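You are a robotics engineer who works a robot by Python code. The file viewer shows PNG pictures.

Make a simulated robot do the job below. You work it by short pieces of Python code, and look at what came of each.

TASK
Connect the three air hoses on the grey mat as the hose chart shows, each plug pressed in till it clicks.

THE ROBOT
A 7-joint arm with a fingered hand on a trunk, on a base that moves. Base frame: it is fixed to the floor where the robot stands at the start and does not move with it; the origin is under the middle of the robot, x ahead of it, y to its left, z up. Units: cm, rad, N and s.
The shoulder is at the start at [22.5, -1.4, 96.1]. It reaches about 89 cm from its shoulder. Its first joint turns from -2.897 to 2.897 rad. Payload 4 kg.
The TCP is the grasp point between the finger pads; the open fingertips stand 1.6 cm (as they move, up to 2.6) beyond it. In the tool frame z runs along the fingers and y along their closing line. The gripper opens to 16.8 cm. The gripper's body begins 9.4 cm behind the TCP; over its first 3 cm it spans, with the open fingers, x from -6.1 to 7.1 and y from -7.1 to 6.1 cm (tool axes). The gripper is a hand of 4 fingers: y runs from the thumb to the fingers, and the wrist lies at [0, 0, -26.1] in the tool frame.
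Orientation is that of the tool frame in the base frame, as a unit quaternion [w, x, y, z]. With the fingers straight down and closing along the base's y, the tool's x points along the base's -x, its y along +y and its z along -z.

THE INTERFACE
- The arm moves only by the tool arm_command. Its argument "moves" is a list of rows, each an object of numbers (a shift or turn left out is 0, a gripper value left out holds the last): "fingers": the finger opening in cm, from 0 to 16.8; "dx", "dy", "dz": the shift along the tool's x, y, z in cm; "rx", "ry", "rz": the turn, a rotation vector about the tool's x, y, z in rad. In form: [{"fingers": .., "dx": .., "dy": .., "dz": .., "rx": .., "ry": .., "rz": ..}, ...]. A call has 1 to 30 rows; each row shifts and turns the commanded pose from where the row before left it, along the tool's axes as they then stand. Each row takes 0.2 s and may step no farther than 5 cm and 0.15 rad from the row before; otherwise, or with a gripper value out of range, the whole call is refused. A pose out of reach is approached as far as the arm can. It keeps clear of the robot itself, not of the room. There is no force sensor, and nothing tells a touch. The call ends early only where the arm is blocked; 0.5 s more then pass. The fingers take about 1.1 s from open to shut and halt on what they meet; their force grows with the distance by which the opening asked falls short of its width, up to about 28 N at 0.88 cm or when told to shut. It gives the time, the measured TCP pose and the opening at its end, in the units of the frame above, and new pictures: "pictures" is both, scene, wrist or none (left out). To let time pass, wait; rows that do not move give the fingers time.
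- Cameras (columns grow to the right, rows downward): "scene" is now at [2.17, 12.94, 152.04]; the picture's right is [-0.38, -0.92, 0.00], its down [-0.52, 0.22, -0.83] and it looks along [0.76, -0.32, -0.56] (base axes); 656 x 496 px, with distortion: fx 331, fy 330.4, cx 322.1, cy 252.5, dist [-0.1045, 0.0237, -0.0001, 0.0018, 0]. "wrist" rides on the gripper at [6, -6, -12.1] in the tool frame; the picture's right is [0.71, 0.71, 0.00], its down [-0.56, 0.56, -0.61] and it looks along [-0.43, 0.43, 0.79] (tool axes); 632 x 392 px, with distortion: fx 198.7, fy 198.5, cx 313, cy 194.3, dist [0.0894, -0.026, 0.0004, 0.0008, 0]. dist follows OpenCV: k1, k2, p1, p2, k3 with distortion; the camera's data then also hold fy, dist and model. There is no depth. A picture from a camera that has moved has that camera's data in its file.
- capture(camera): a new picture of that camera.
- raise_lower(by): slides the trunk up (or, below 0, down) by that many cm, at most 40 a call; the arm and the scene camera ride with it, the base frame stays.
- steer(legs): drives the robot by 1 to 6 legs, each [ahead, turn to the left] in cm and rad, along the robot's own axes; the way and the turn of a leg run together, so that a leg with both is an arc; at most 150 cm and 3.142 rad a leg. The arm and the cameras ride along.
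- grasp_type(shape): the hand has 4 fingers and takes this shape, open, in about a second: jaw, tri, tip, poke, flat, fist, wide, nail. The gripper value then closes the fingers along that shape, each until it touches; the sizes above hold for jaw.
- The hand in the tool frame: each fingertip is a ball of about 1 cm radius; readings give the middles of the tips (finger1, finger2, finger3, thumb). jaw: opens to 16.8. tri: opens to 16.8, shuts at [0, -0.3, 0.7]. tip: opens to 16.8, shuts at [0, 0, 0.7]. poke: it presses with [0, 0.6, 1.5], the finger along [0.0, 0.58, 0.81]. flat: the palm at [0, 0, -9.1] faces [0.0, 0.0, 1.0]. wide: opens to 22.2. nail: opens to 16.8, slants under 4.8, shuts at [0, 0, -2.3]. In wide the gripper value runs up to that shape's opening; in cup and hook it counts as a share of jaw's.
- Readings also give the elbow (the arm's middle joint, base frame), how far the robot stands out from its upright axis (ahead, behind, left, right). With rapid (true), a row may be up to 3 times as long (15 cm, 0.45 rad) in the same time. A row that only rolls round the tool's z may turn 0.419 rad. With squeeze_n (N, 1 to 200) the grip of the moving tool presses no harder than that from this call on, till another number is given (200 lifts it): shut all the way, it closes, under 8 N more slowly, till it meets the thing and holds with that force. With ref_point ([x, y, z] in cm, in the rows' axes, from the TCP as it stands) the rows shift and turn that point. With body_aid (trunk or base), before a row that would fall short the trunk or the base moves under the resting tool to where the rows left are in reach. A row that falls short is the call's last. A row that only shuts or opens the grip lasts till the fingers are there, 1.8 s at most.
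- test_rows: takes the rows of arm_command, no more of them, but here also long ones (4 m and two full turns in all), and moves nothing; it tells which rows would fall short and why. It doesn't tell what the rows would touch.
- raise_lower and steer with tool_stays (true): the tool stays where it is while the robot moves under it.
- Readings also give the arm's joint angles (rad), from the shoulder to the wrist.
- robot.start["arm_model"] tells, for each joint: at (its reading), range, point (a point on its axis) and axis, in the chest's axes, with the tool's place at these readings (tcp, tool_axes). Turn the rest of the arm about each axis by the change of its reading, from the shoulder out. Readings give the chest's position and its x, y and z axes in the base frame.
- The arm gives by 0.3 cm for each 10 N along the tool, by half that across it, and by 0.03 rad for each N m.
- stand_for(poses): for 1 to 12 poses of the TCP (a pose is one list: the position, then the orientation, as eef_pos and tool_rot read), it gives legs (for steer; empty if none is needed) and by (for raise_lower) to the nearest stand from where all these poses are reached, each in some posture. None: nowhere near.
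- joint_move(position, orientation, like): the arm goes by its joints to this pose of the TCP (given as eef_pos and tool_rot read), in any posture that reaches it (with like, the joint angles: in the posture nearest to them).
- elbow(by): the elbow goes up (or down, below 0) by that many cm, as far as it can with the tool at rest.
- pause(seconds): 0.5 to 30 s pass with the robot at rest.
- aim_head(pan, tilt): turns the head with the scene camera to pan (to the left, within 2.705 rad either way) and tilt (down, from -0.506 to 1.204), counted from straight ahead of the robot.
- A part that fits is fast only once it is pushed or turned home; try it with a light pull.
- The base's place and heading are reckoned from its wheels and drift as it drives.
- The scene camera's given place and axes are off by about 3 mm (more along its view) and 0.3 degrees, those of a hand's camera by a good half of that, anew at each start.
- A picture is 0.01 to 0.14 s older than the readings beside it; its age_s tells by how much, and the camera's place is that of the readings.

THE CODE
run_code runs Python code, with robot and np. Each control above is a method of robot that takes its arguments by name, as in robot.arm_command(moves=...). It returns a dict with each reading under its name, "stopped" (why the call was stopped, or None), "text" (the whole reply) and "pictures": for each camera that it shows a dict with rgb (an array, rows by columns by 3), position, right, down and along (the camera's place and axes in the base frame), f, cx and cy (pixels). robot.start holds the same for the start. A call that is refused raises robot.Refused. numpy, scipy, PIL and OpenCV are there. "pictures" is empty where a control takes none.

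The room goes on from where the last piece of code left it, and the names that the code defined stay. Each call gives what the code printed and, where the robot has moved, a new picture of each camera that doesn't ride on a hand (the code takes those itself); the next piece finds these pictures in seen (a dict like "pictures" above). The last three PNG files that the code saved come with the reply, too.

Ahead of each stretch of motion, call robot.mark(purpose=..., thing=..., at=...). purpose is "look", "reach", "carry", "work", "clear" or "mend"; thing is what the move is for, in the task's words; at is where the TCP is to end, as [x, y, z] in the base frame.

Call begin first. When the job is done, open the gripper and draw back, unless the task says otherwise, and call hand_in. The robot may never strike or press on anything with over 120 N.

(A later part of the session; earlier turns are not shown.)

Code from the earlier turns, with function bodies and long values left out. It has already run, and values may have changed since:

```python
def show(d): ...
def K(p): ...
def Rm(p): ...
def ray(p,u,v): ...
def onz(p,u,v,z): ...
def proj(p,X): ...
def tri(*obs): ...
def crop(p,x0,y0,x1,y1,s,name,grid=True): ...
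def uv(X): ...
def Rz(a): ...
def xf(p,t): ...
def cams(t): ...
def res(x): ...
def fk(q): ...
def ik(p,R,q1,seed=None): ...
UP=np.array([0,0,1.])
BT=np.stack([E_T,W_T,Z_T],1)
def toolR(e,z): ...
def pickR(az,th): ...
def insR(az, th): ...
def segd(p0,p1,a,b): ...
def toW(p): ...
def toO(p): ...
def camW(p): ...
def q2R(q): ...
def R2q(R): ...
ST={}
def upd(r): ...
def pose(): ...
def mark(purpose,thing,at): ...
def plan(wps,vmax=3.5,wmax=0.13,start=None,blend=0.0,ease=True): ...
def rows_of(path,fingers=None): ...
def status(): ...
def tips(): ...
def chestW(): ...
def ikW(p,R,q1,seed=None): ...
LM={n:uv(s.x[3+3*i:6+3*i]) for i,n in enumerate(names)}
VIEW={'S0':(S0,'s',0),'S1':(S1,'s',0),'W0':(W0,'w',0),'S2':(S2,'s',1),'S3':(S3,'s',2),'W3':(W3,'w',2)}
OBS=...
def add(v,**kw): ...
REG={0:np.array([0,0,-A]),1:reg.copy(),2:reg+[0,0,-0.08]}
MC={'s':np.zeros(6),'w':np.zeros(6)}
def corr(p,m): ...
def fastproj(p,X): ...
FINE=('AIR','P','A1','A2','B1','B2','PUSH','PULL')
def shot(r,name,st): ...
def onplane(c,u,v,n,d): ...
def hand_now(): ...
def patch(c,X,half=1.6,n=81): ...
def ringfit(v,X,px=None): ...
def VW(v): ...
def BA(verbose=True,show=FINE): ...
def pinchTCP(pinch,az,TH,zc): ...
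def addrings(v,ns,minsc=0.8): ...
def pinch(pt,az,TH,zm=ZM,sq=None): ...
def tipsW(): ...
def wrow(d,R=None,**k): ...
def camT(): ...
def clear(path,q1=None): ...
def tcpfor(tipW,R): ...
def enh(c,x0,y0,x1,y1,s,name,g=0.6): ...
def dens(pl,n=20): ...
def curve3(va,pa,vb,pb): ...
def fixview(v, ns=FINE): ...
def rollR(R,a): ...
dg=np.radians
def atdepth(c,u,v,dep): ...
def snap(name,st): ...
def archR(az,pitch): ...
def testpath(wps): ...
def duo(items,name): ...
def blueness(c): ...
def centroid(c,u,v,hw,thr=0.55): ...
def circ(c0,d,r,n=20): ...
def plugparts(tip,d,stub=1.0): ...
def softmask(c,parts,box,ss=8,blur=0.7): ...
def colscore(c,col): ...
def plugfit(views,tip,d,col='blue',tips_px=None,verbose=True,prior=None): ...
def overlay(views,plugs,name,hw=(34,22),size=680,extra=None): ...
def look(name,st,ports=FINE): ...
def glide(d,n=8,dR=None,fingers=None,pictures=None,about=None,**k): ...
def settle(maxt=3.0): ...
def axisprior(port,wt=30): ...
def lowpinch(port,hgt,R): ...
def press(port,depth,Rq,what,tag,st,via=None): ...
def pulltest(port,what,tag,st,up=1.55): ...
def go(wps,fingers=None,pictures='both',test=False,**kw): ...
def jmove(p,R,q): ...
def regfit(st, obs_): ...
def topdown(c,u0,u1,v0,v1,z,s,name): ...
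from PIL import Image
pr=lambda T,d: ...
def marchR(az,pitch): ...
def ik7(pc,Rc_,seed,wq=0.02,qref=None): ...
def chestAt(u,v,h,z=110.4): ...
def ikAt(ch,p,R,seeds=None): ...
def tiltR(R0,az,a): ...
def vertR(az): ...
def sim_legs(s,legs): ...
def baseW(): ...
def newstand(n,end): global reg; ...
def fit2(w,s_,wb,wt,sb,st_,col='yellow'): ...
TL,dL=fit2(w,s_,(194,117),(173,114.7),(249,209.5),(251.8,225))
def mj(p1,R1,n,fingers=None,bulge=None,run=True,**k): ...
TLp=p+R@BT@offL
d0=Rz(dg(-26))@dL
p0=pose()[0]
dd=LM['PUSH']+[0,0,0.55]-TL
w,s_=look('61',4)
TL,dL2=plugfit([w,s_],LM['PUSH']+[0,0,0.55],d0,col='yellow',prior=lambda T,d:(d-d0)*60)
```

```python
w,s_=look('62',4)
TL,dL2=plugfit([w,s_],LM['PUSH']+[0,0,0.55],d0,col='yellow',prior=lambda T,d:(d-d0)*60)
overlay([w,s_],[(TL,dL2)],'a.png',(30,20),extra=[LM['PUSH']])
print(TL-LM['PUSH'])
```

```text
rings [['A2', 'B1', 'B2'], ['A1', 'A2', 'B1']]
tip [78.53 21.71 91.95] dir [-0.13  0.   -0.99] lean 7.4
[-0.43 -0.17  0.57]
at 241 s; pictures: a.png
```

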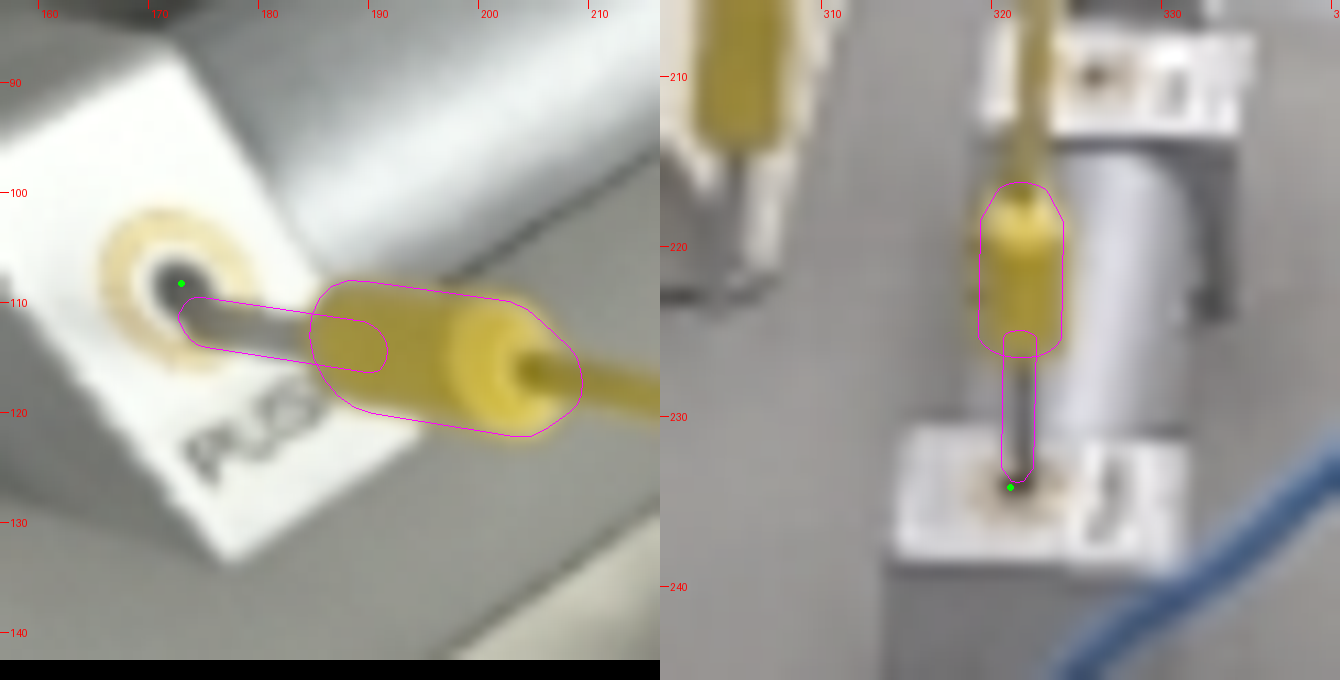

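```python
import time
def sway(tag,port,d0,n=5,hgt=0.55,col='yellow',st=4,dt=0.12):
    names=[]
    for i in range(n):
        snap(tag+str(i),st);names.append(tag+str(i));time.sleep(dt)
    out=[]
    for nm in names:
        for v in('W'+nm,'S'+nm):
            ref=v[0]+REF
            for k in FINE:
                if ref in OBS[k]: OBS[k][v]=OBS[k][ref]
            fixview(v)
        T,d=plugfit([VW('W'+nm),VW('S'+nm)],LM[port]+[0,0,hgt],d0,col=col,prior=lambda T,d:(d-d0)*60,verbose=False);out.append(T-LM[port])
    out=np.array(out);print(out,out.mean(0));return out
REF='62'
o_=sway('63_','PUSH',d0)
```

```text
[[-0.42 -0.18  0.55]
 [-0.42 -0.18  0.55]
 [-0.43 -0.17  0.56]
 [-0.42 -0.18  0.54]
 [-0.42 -0.18  0.55]] [-0.42 -0.18  0.55]
at 241 s; pictures: none, as the robot has not moved
```

```python
mark('carry','yellow hose plug into PUSH',pose()[0]+[0.4,0,-2])
rows=[wrow(d) for d in([0.08,0.01,0],[0.13,0.02,-0.05],[0.11,0.02,-0.1],[0.06,0.01,-0.2],[0,0,-0.35],[-0.05,0,-0.45],[-0.1,0,-0.45],[-0.1,0,-0.4])]
upd(robot.arm_command(moves=rows));status()
w,s_=look('64',4)
TL,dL2=plugfit([w,s_],LM['PUSH']+[0,0,-1],-UP,col='yellow')
overlay([w,s_],[(TL,dL2)],'a.png',(30,20),extra=[LM['PUSH']])
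print(TL-LM['PUSH'])
```

```text
t 243.1 tcp [ 73.65  23.86 116.29] z [ 0.83 -0.23 -0.5 ] e [0.26 0.97 0.  ] w 0.0 q [-0.548, 1.169, 0.342, 1.513, 0.4, 0.269, 0.915] stop None
rings [['A2', 'B1', 'B2'], ['A1', 'A2', 'B1']]
tip [78.72 21.87 90.79] dir [-0.14  0.02 -0.99] lean 7.9
[-0.24 -0.01 -0.59]
at 243 s; pictures: scene, a.png
```

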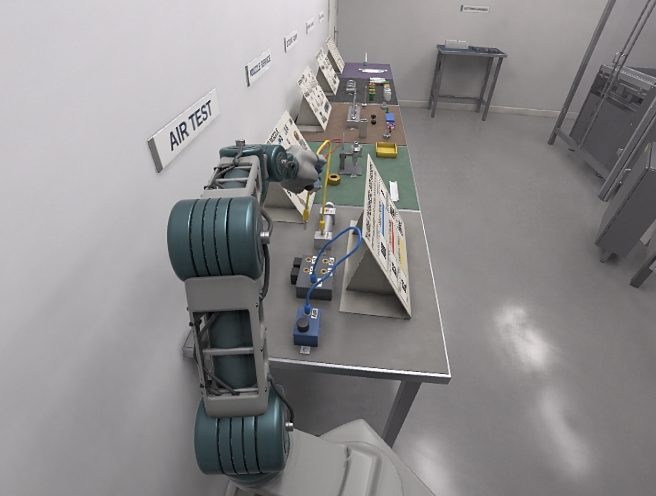

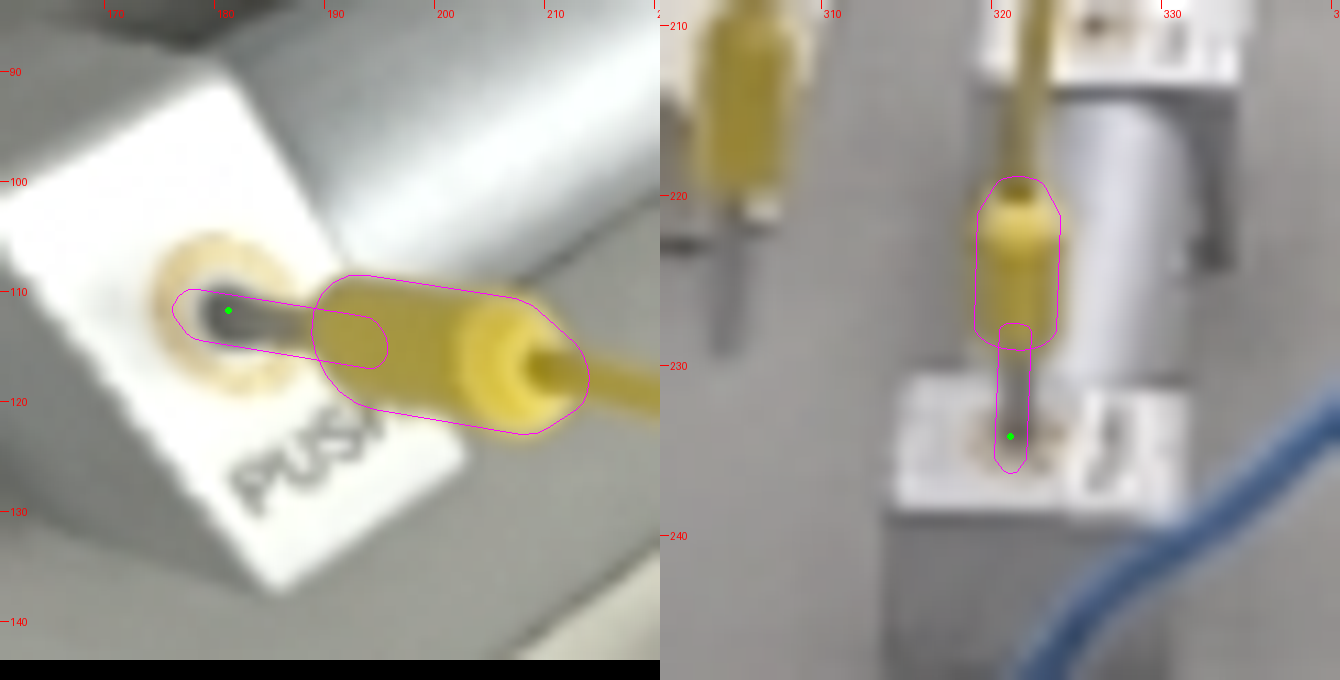

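```python
p0=pose()[0]
mj(p0+[-3.2,0.3,-0.8],None,6)
w,s_=look('65',4)
TL,dL2=plugfit([w,s_],LM['PUSH']+[0,0,-1],-UP,col='yellow',prior=axisprior(LM['PUSH']))
overlay([w,s_],[(TL,dL2)],'a.png',(30,20),extra=[LM['PUSH']])
print(TL-LM['PUSH'])
Image.fromarray(w['rgb']).resize((1264,784),Image.LANCZOS).save('b.png')
```

```text
t 244.7 tcp [ 70.43  24.02 115.46] z [ 0.83 -0.23 -0.5 ] e [0.26 0.96 0.  ] w 0.0 q [-0.621, 1.232, 0.274, 1.635, 0.405, 0.218, 0.941] stop None
rings [['A1', 'A2', 'B1'], ['A1', 'A2', 'B1']]
tip [78.99 21.88 90.52] dir [ 0.04  0.   -1.  ] lean 2.3
[ 0.03 -0.   -0.87]
at 245 s; pictures: scene, a.png, b.png
```

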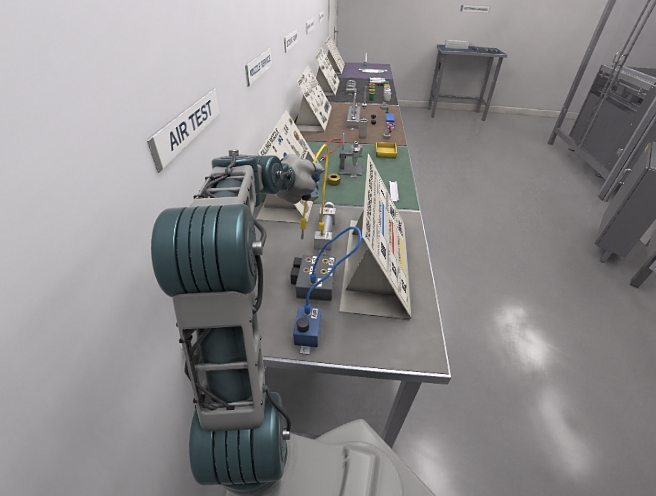

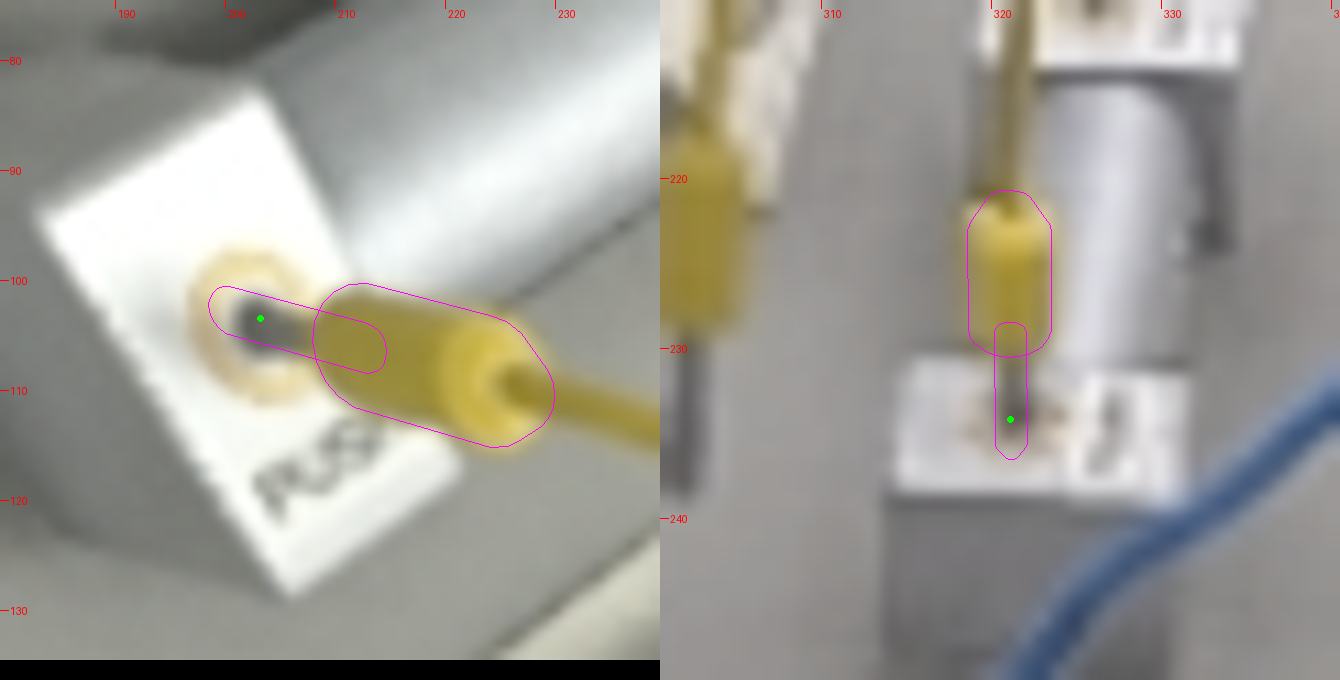

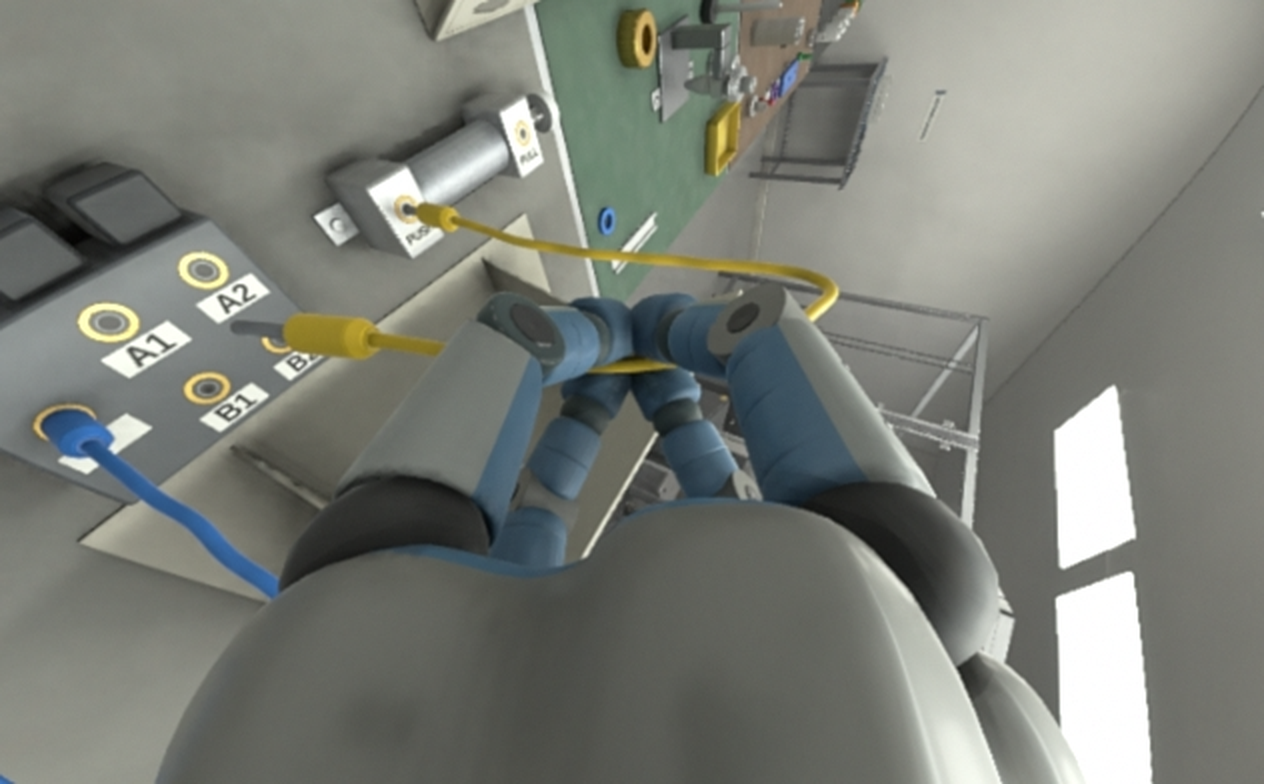

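```python
R2=marchR(dg(-22),dg(18));offS2=np.array([0,-16.05,1.3])
p2=LM['B2']+[0,0,2.0]-R2@BT@offS2;print(p2)
mark('carry','yellow hose plug to B2',p2-[0,0,3])
mj(p2,R2,10)
```

```text
[ 70.32  18.05 109.03]
t 247.1 tcp [ 70.42  17.97 109.15] z [ 0.88 -0.35 -0.31] e [ 0.37  0.93 -0.  ] w 0.0 q [-0.759, 1.431, 0.476, 1.791, 0.513, -0.298, 1.117] stop None
at 247 s; pictures: scene
```

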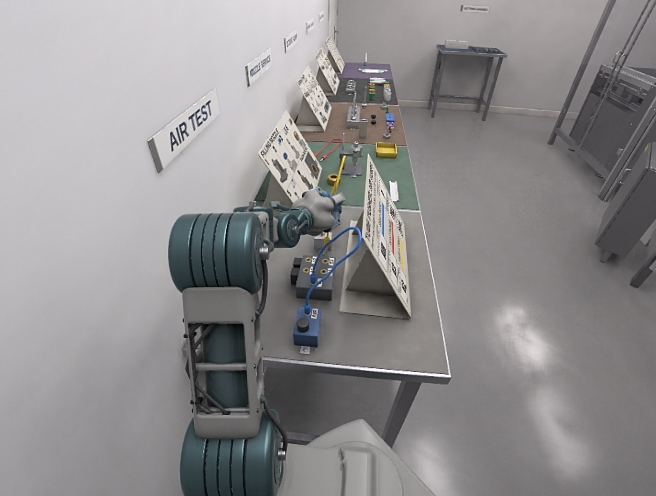

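```python
w,s_=look('66',4)
p,R=pose();d1=R@BT@np.array([0,-0.99,0.13])
TS,dS=plugfit([w,s_],p+R@BT@offS2,d1,col='yellow')
overlay([w,s_],[(TS,dS)],'a.png',(60,26),extra=[LM['B2']]);print(TS-LM['B2'])
TL,dL2=plugfit([w,s_],LM['PUSH']+[0,0,-1],-UP,col='yellow',prior=axisprior(LM['PUSH']));print(TL-LM['PUSH'])
Image.fromarray(w['rgb']).resize((1264,784),Image.LANCZOS).save('b.png')
enh(s_,250,140,400,320,6,'c.png',0.9)
```

```text
rings [['B1', 'B2'], ['A1', 'B1', 'B2']]
tip [66.81 19.22 93.75] dir [-0.19  0.02 -0.98] lean 10.8
[-0.06 -0.23  2.39]
tip [78.86 21.86 90.12] dir [-0.08  0.09 -0.99] lean 6.8
[-0.1  -0.02 -1.27]
at 248 s; pictures: a.png, b.png, c.png
```

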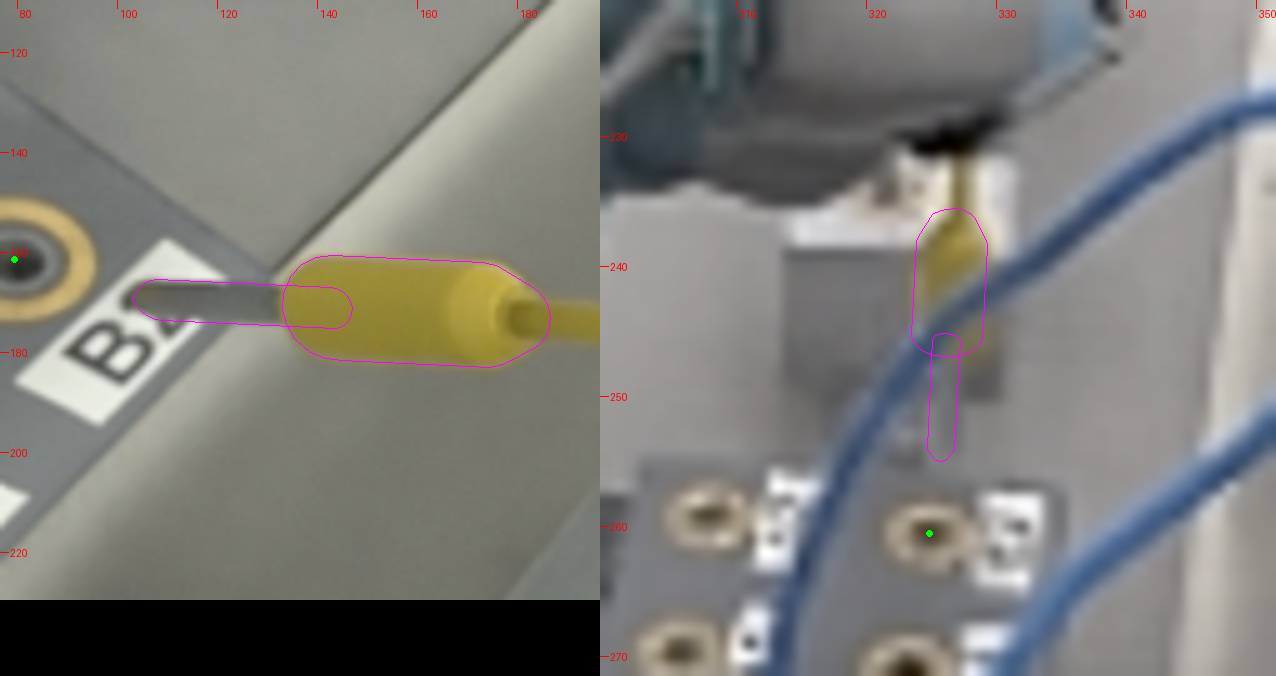

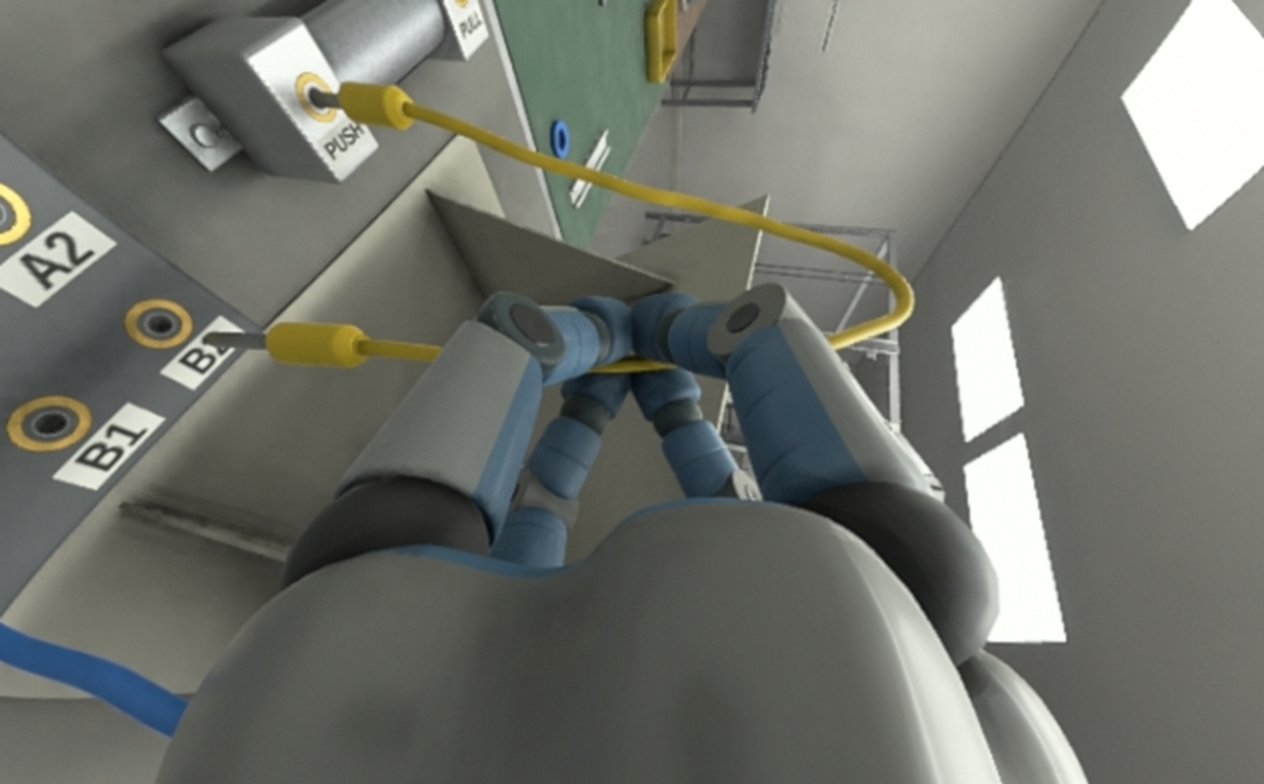

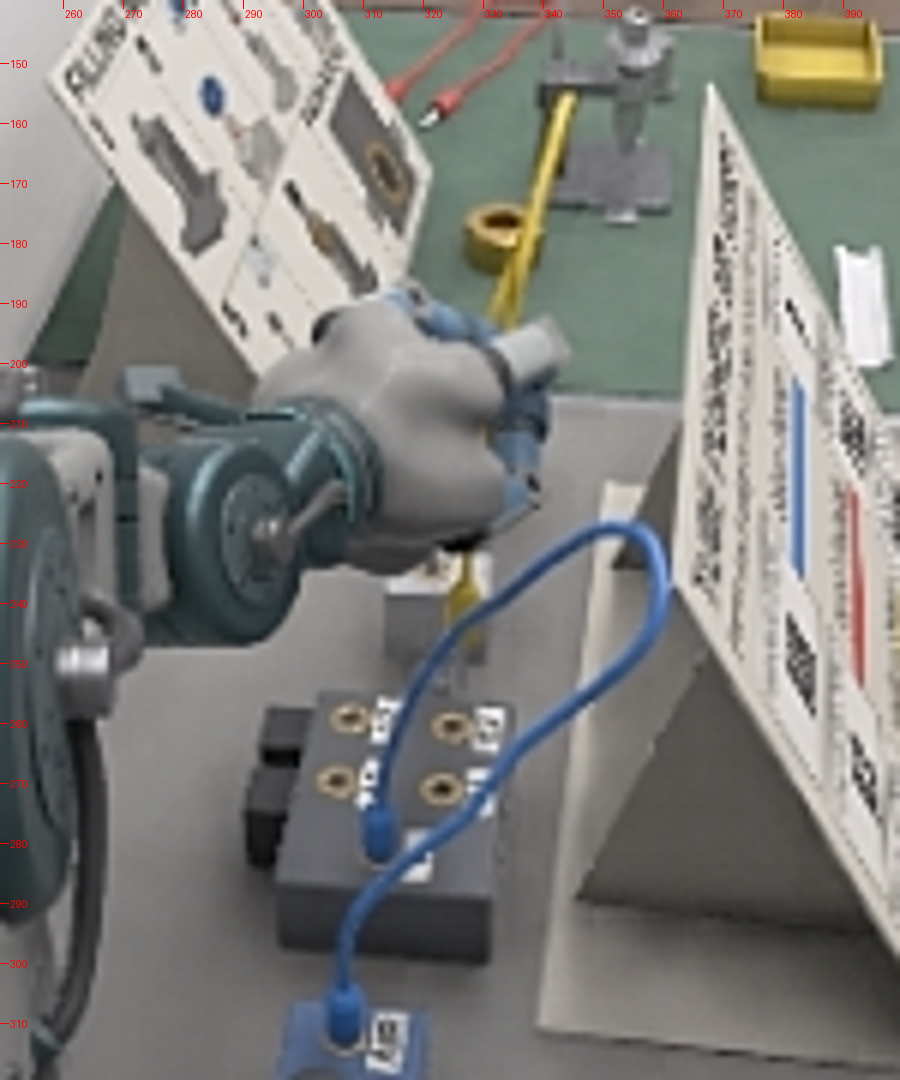

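```python
p0=pose()[0];dd=LM['B2']+[0,0,0.6]-TS
mj(p0+dd,None,5)
w,s_=look('67',4)
TS,dS=plugfit([w,s_],LM['B2']+[0,0,0.6],dS,col='yellow')
overlay([w,s_],[(TS,dS)],'a.png',(60,20),extra=[LM['B2']]);print(TS-LM['B2'])
```

```text
t 248.8 tcp [ 70.42  18.35 107.32] z [ 0.88 -0.35 -0.31] e [ 0.37  0.93 -0.  ] w 0.0 q [-0.763, 1.424, 0.522, 1.796, 0.532, -0.339, 1.15] stop None
rings [['B1'], ['A1', 'A2', 'B1', 'B2']]
tip [67.03 19.27 91.45] dir [-0.19  0.05 -0.98] lean 11.3
[ 0.16 -0.18  0.09]
at 249 s; pictures: scene, a.png
```

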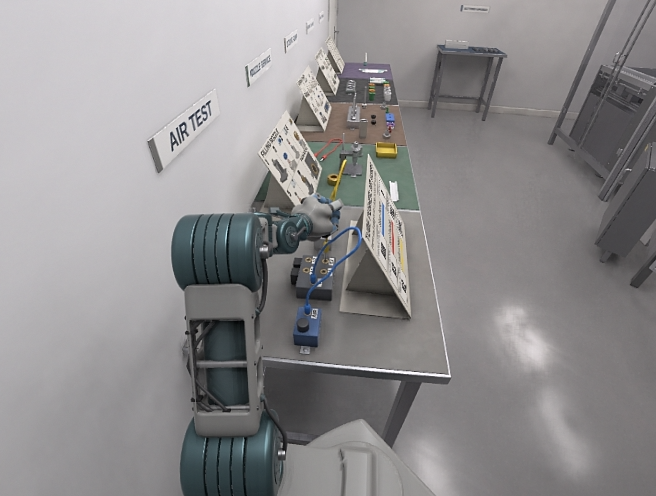

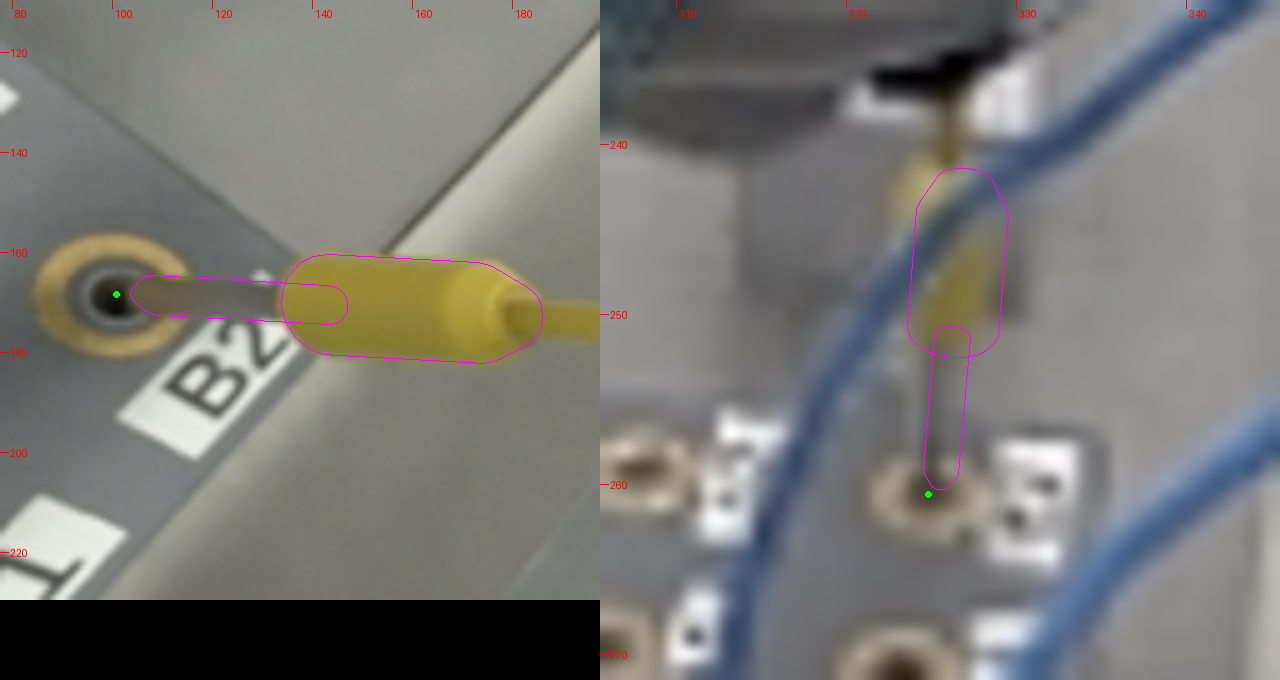

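```python
h_=np.array([0.95,-0.3,0])
mark('carry','yellow hose plug into B2',pose()[0]-2.6*h_-[0,0,1.7])
rows=[wrow(-b*h_-[0,0,z]) for b,z in((0,.25),(0,.35),(0.15,.3),(0.45,.15),(0.7,.1),(0.7,.15),(0.45,.2),(0.15,.2))]
upd(robot.arm_command(moves=rows));status()
w,s_=look('68',4)
TS,dS=plugfit([w],LM['B2']+[0,0,-1],-UP,col='yellow',prior=axisprior(LM['B2']))
overlay([w,s_],[(TS,dS)],'a.png',(60,20),extra=[LM['B2']]);print(TS-LM['B2'])
Image.fromarray(w['rgb']).resize((1264,784),Image.LANCZOS).save('b.png')
```

```text
t 250.9 tcp [ 67.92  19.04 105.66] z [ 0.88 -0.36 -0.31] e [ 0.37  0.93 -0.01] w 0.0 q [-0.826, 1.45, 0.524, 1.871, 0.581, -0.393, 1.216] stop None
rings [['A2', 'B1'], ['A1', 'B1', 'B2']]
tip [66.84 19.6  89.81] dir [-0.02  0.1  -1.  ] lean 5.7
[-0.03  0.16 -1.56]
at 251 s; pictures: scene, a.png, b.png
```

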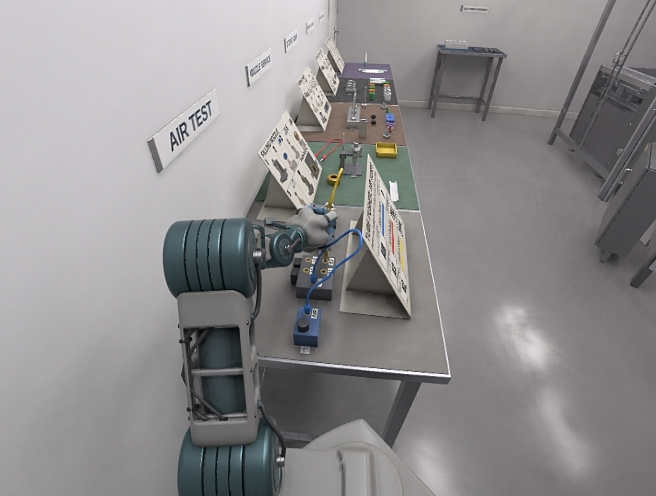

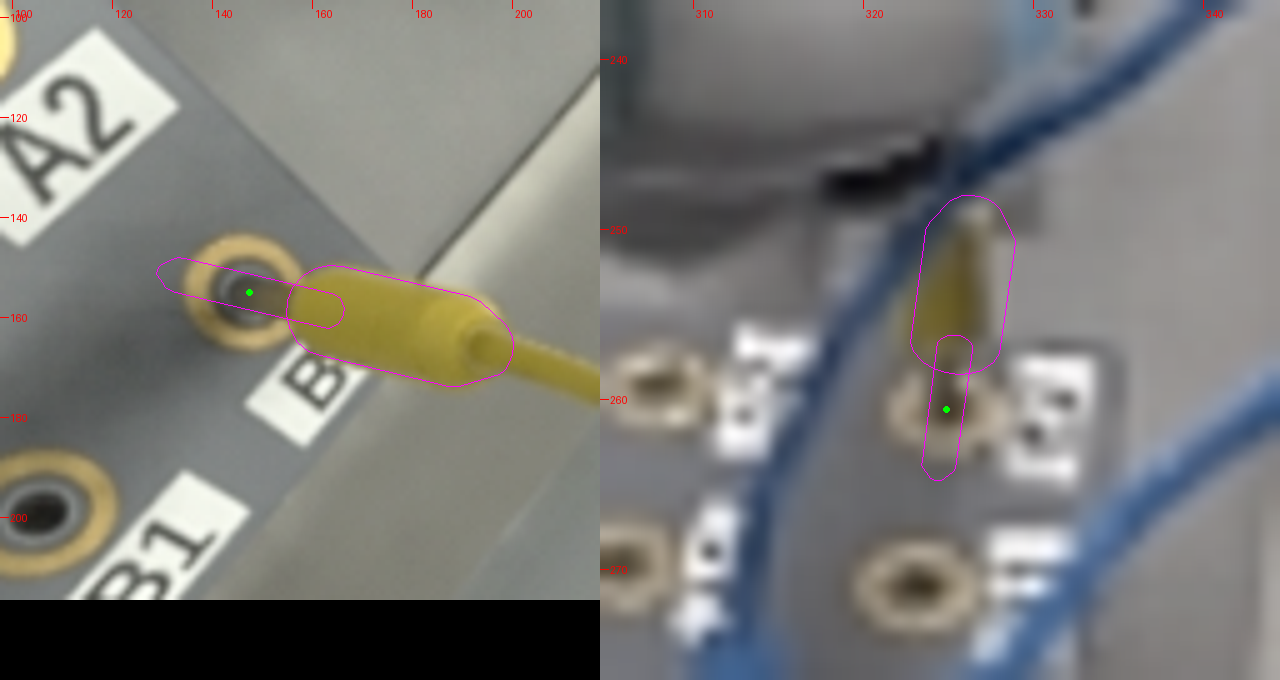

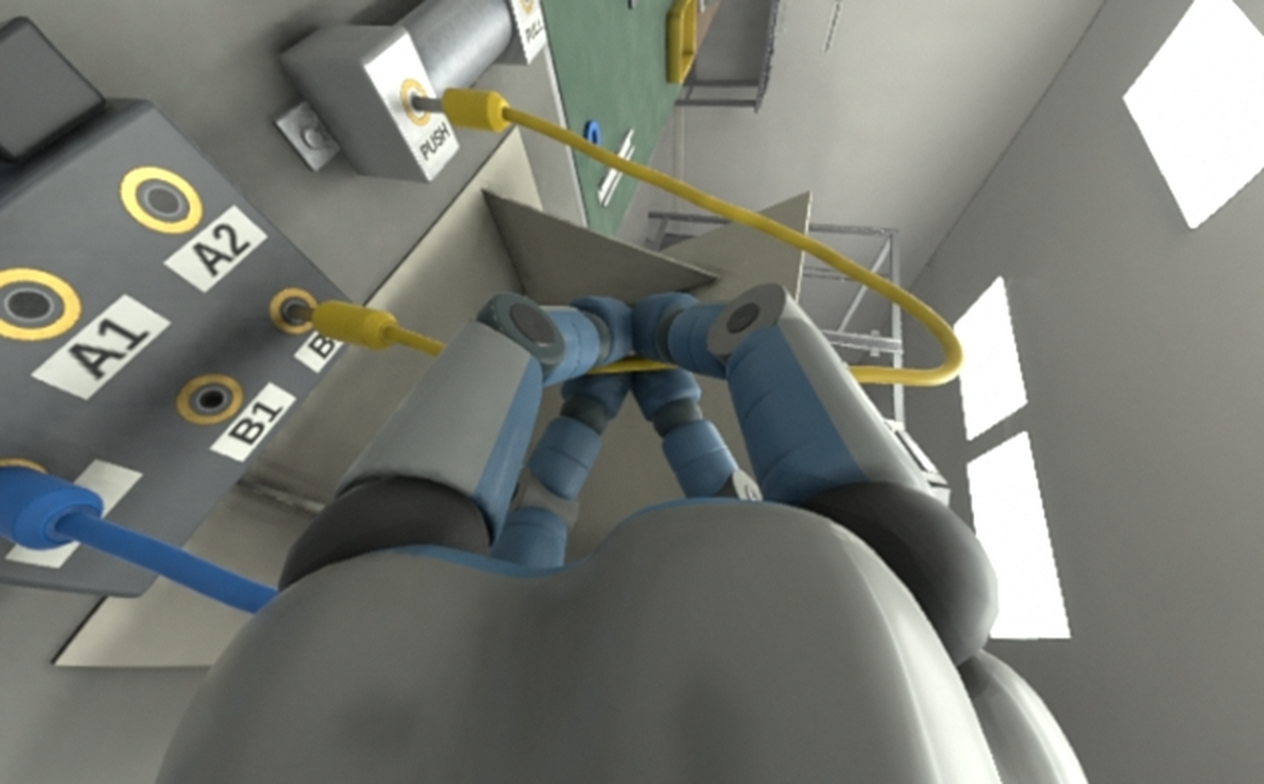

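```python
def lowpinch(port,hgt,R):
    sg=-np.sign((R@BT)[2,1]);return port+[0,0,hgt]-R@BT@np.array([0,1.68*sg,0.6])
def depthfit(views,port,col='yellow',d_=1.1):
    T,d=plugfit(views,LM[port]+[0,0,-d_],-UP,col=col,prior=lambda T,d:np.r_[axisprior(LM[port])(T,d),(d[:2])*40]);print(port,T-LM[port]);return T,d
T,d=depthfit([w],'B2');overlay([w,s_],[(T,d)],'a.png',(60,20),extra=[LM['B2']])
T2,d2=depthfit([w],'PUSH')
RqB=marchR(dg(-68),dg(46));pq=lowpinch(LM['B2'],3-1.2+1.85,RqB);print(pq)
via=[(lowpinch(LM['B2'],10.5,marchR(dg(-45),dg(34))),marchR(dg(-45),dg(34))),(lowpinch(LM['B2'],7,RqB),RqB)]
testpath(via+[(pq,RqB),(pq-[0,0,3.2],RqB)])
q=np.array(ST['joint angles']);o,Rb=chestW()
for p,R in via+[(pq,RqB),(pq-[0,0,3.2],RqB)]:
    q,e,m=ik7(Rb.T@(p-o),Rb.T@R,q);print(p,q.round(2),round(e,2),round(m,2),(fk(q)[2]@Rb.T+o)[[1,3,4,5]].round(0).tolist())
```

```text
tip [66.89 19.49 90.01] dir [ 0.01  0.03 -1.  ] lean 1.7
B2 [ 0.01  0.04 -1.35]
tip [78.96 21.87 90.46] dir [ 0.01  0.05 -1.  ] lean 3.0
PUSH [ 0.   -0.01 -0.93]
[67.17 18.71 96.61]
every row is in reach

[ 67.18  19.14 103.59] [-0.66  1.12  0.65  1.5   0.9   0.28  1.33] 0.0 0.57 [[10.0, 26.0, 103.0], [28.0, 32.0, 129.0], [46.0, 39.0, 121.0], [52.0, 34.0, 118.0]]
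[67.17 18.71 99.96] [-0.22  0.59  0.8   1.23  1.17  0.72  1.42] 0.0 0.3 [[17.0, 23.0, 103.0], [37.0, 32.0, 126.0], [55.0, 41.0, 120.0], [60.0, 36.0, 119.0]]
[67.17 18.71 96.61] [-0.25  0.64  0.85  1.27  1.09  0.67  1.52] 0.0 0.37 [[17.0, 23.0, 103.0], [37.0, 32.0, 125.0], [55.0, 40.0, 117.0], [60.0, 36.0, 115.0]]
[67.17 18.71 93.41] [-0.27  0.67  0.91  1.29  1.04  0.63  1.6 ] 0.0 0.43 [[16.0, 24.0, 103.0], [37.0, 33.0, 124.0], [55.0, 40.0, 114.0], [60.0, 36.0, 112.0]]
at 251 s; pictures: scene, a.png
```

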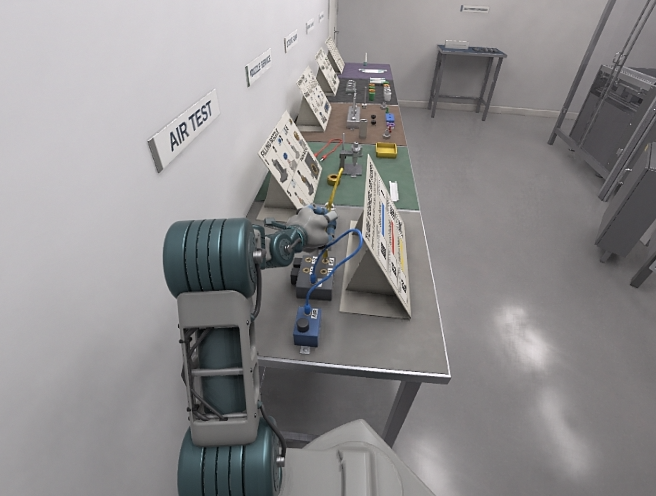

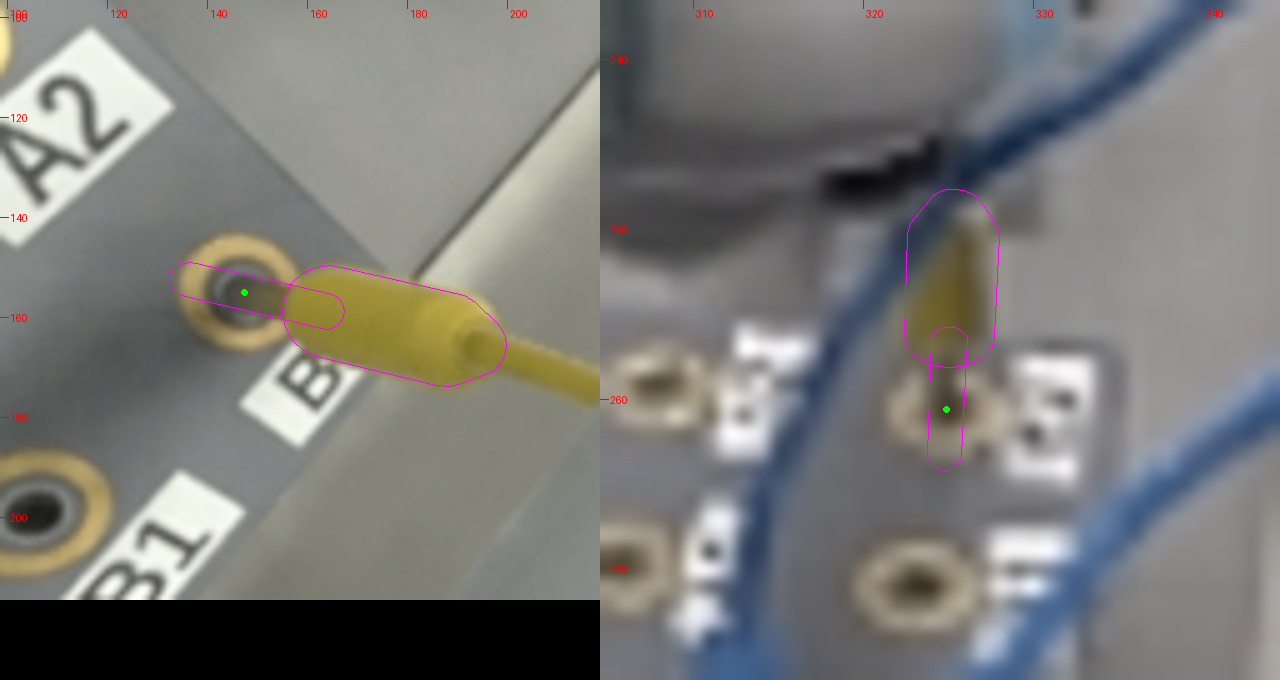

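```python
RqB=marchR(dg(-62),dg(46));pq=lowpinch(LM['B2'],3-1.3+1.85,RqB)
Rv=marchR(dg(-42),dg(34))
via=[(lowpinch(LM['B2'],10.5,Rv),Rv),(lowpinch(LM['B2'],6.5,RqB),RqB),(pq,RqB)]
mark('reach','yellow hose plug in B2',pq)
rows=rows_of(plan(via,vmax=1.8,wmax=0.12,blend=1.0),4.8);print(len(rows),robot.test_rows(moves=rows)['text'][:200])
upd(robot.arm_command(moves=rows));status()
w,s_=look('69',4)
Image.fromarray(w['rgb']).resize((1264,784),Image.LANCZOS).save('b.png')
enh(s_,230,140,400,320,6,'c.png',0.9)
T,d=depthfit([w],'B2');overlay([w,s_],[(T,d)],'a.png',(60,20),extra=[LM['B2']])
```

```text
11 every row is in reach
fingertips at the last pose, as now bent (base frame): [[56.8, -21.6, 96.5], [55.1, -21.6, 96.5], [55.2, -20.4, 95.4], [56.7, -20.5, 95.4]]
t 253.5 tcp [67.42 18.81 96.44] z [ 0.33 -0.61 -0.72] e [0.88 0.47 0.  ] w 4.91 q [-0.445, 0.901, 0.862, 1.232, 0.993, 0.614, 1.44] stop None
rings [['B1'], ['A1', 'B1']]
tip [66.84 19.45 90.51] dir [-0.04  0.   -1.  ] lean 2.0
B2 [-0.04 -0.   -0.85]
at 253 s; pictures: scene, b.png, c.png, a.png
```

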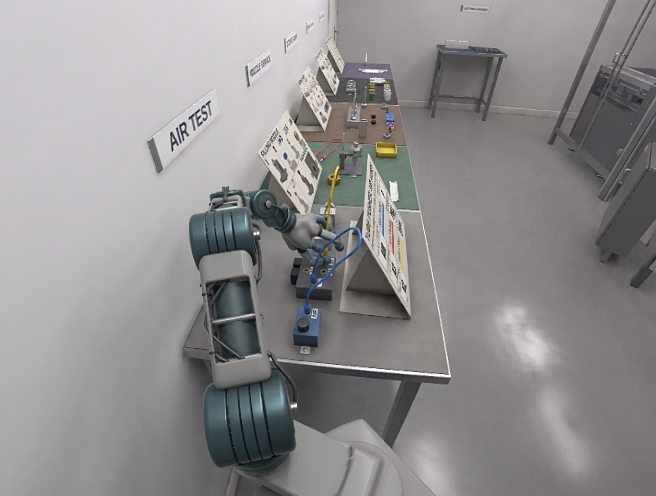

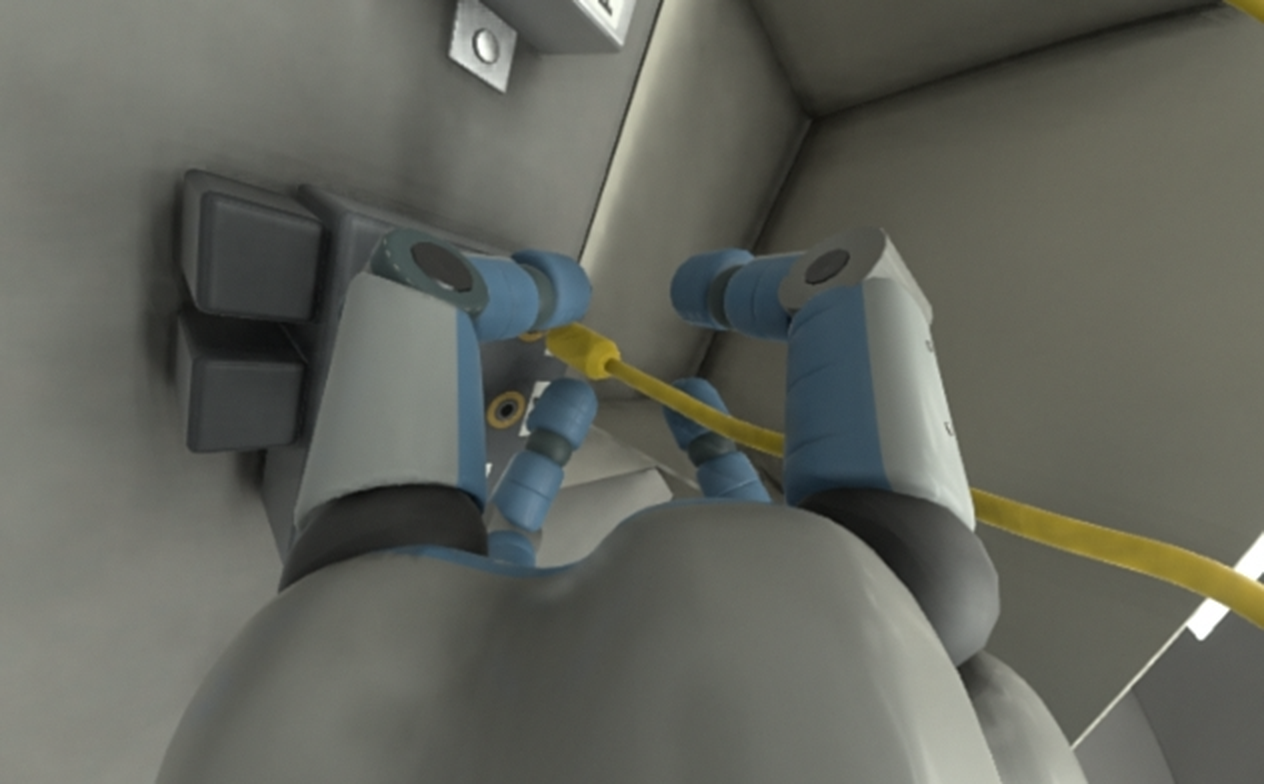

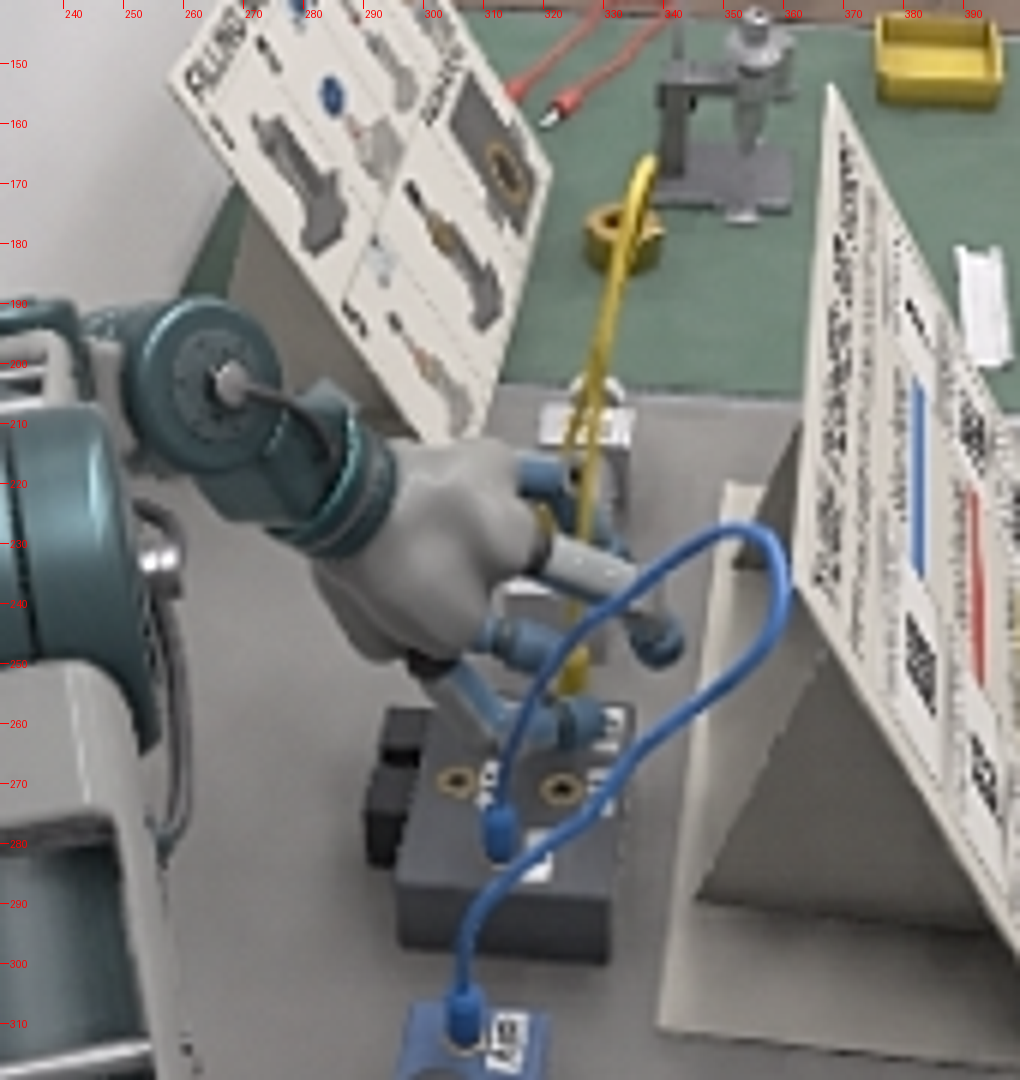

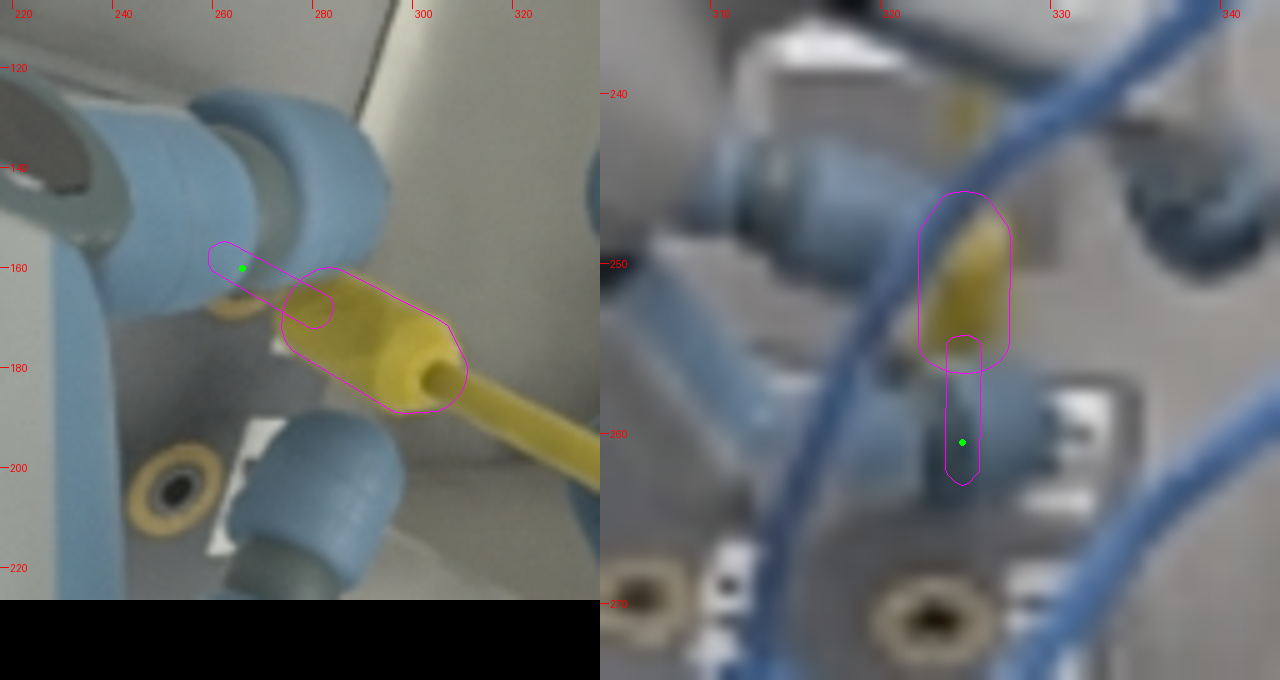

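```python
def inhand(v,T,d,back):
    # point 'back' cm behind the tip, in hand axes, using the view's own correction
    c=VW(v);raw=xf(corr(VIEW[v][0],MC['w']),REG[VIEW[v][2]]);X=T-back*d
    Xr=raw['position']+Rm(raw)@(Rm(c).T@(X-c['position']));p,R=pose();return (R@BT).T@(Xr-p),Xr
hh,Xr=inhand('W69',T,d,4.85);print(hh,Xr)
p,R=pose();dcor=R@BT@(hh-np.array([0,-1.68,0.6]));print(dcor)
def press2(port,depth,dcor,what,tag,st):
    rows=([wrow(dcor)] if np.linalg.norm(dcor)>0.12 else [])+[{'fingers':0}]
    upd(robot.arm_command(moves=rows,squeeze_n=28));status();print(tips())
    p0=pose()[0];L=3-depth+1.35
    mark('work',what,p0-[0,0,L-1])
    f=np.array([.1,.2,.2,.17,.13,.1,.06,.04]);upd(robot.arm_command(moves=[wrow([0,0,-L*x]) for x in f]));status();print('asked',L,'moved',pose()[0]-p0,tips())
    w,s_=look(tag,st)
    overlay([w,s_],[(LM[port]+[0,0,-3.0],-UP)],'a.png',(60,26),extra=[LM[port]])
assert np.linalg.norm(dcor)<0.8
press2('B2',1.0,dcor,'yellow hose plug in B2','70',4)
```

```text
[ 0.01 -1.32  0.32] [67.09 19.47 95.3 ]
[ 0.03 -0.05  0.45]
t 255.1 tcp [67.41 18.76 96.86] z [ 0.33 -0.61 -0.72] e [0.88 0.47 0.  ] w 2.36 q [-0.443, 0.897, 0.853, 1.23, 0.998, 0.62, 1.431] stop None
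[[ 1.36  1.39  0.77]
 [-1.2   1.21  0.71]
 [-1.64 -1.68  0.72]
 [ 1.75 -1.7   0.69]]
t 257.0 tcp [67.42 18.86 93.94] z [ 0.33 -0.61 -0.72] e [0.88 0.47 0.01] w 1.89 q [-0.459, 0.92, 0.906, 1.248, 0.951, 0.574, 1.504] stop None
asked 3.35 moved [ 0.01  0.09 -2.92] [[ 0.66  0.63  0.61]
 [-0.49  0.53  0.61]
 [-1.34 -1.34  0.45]
 [ 1.31 -1.32  0.43]]
rings [[], ['A1', 'B1']]
at 257 s; pictures: scene, a.png
```

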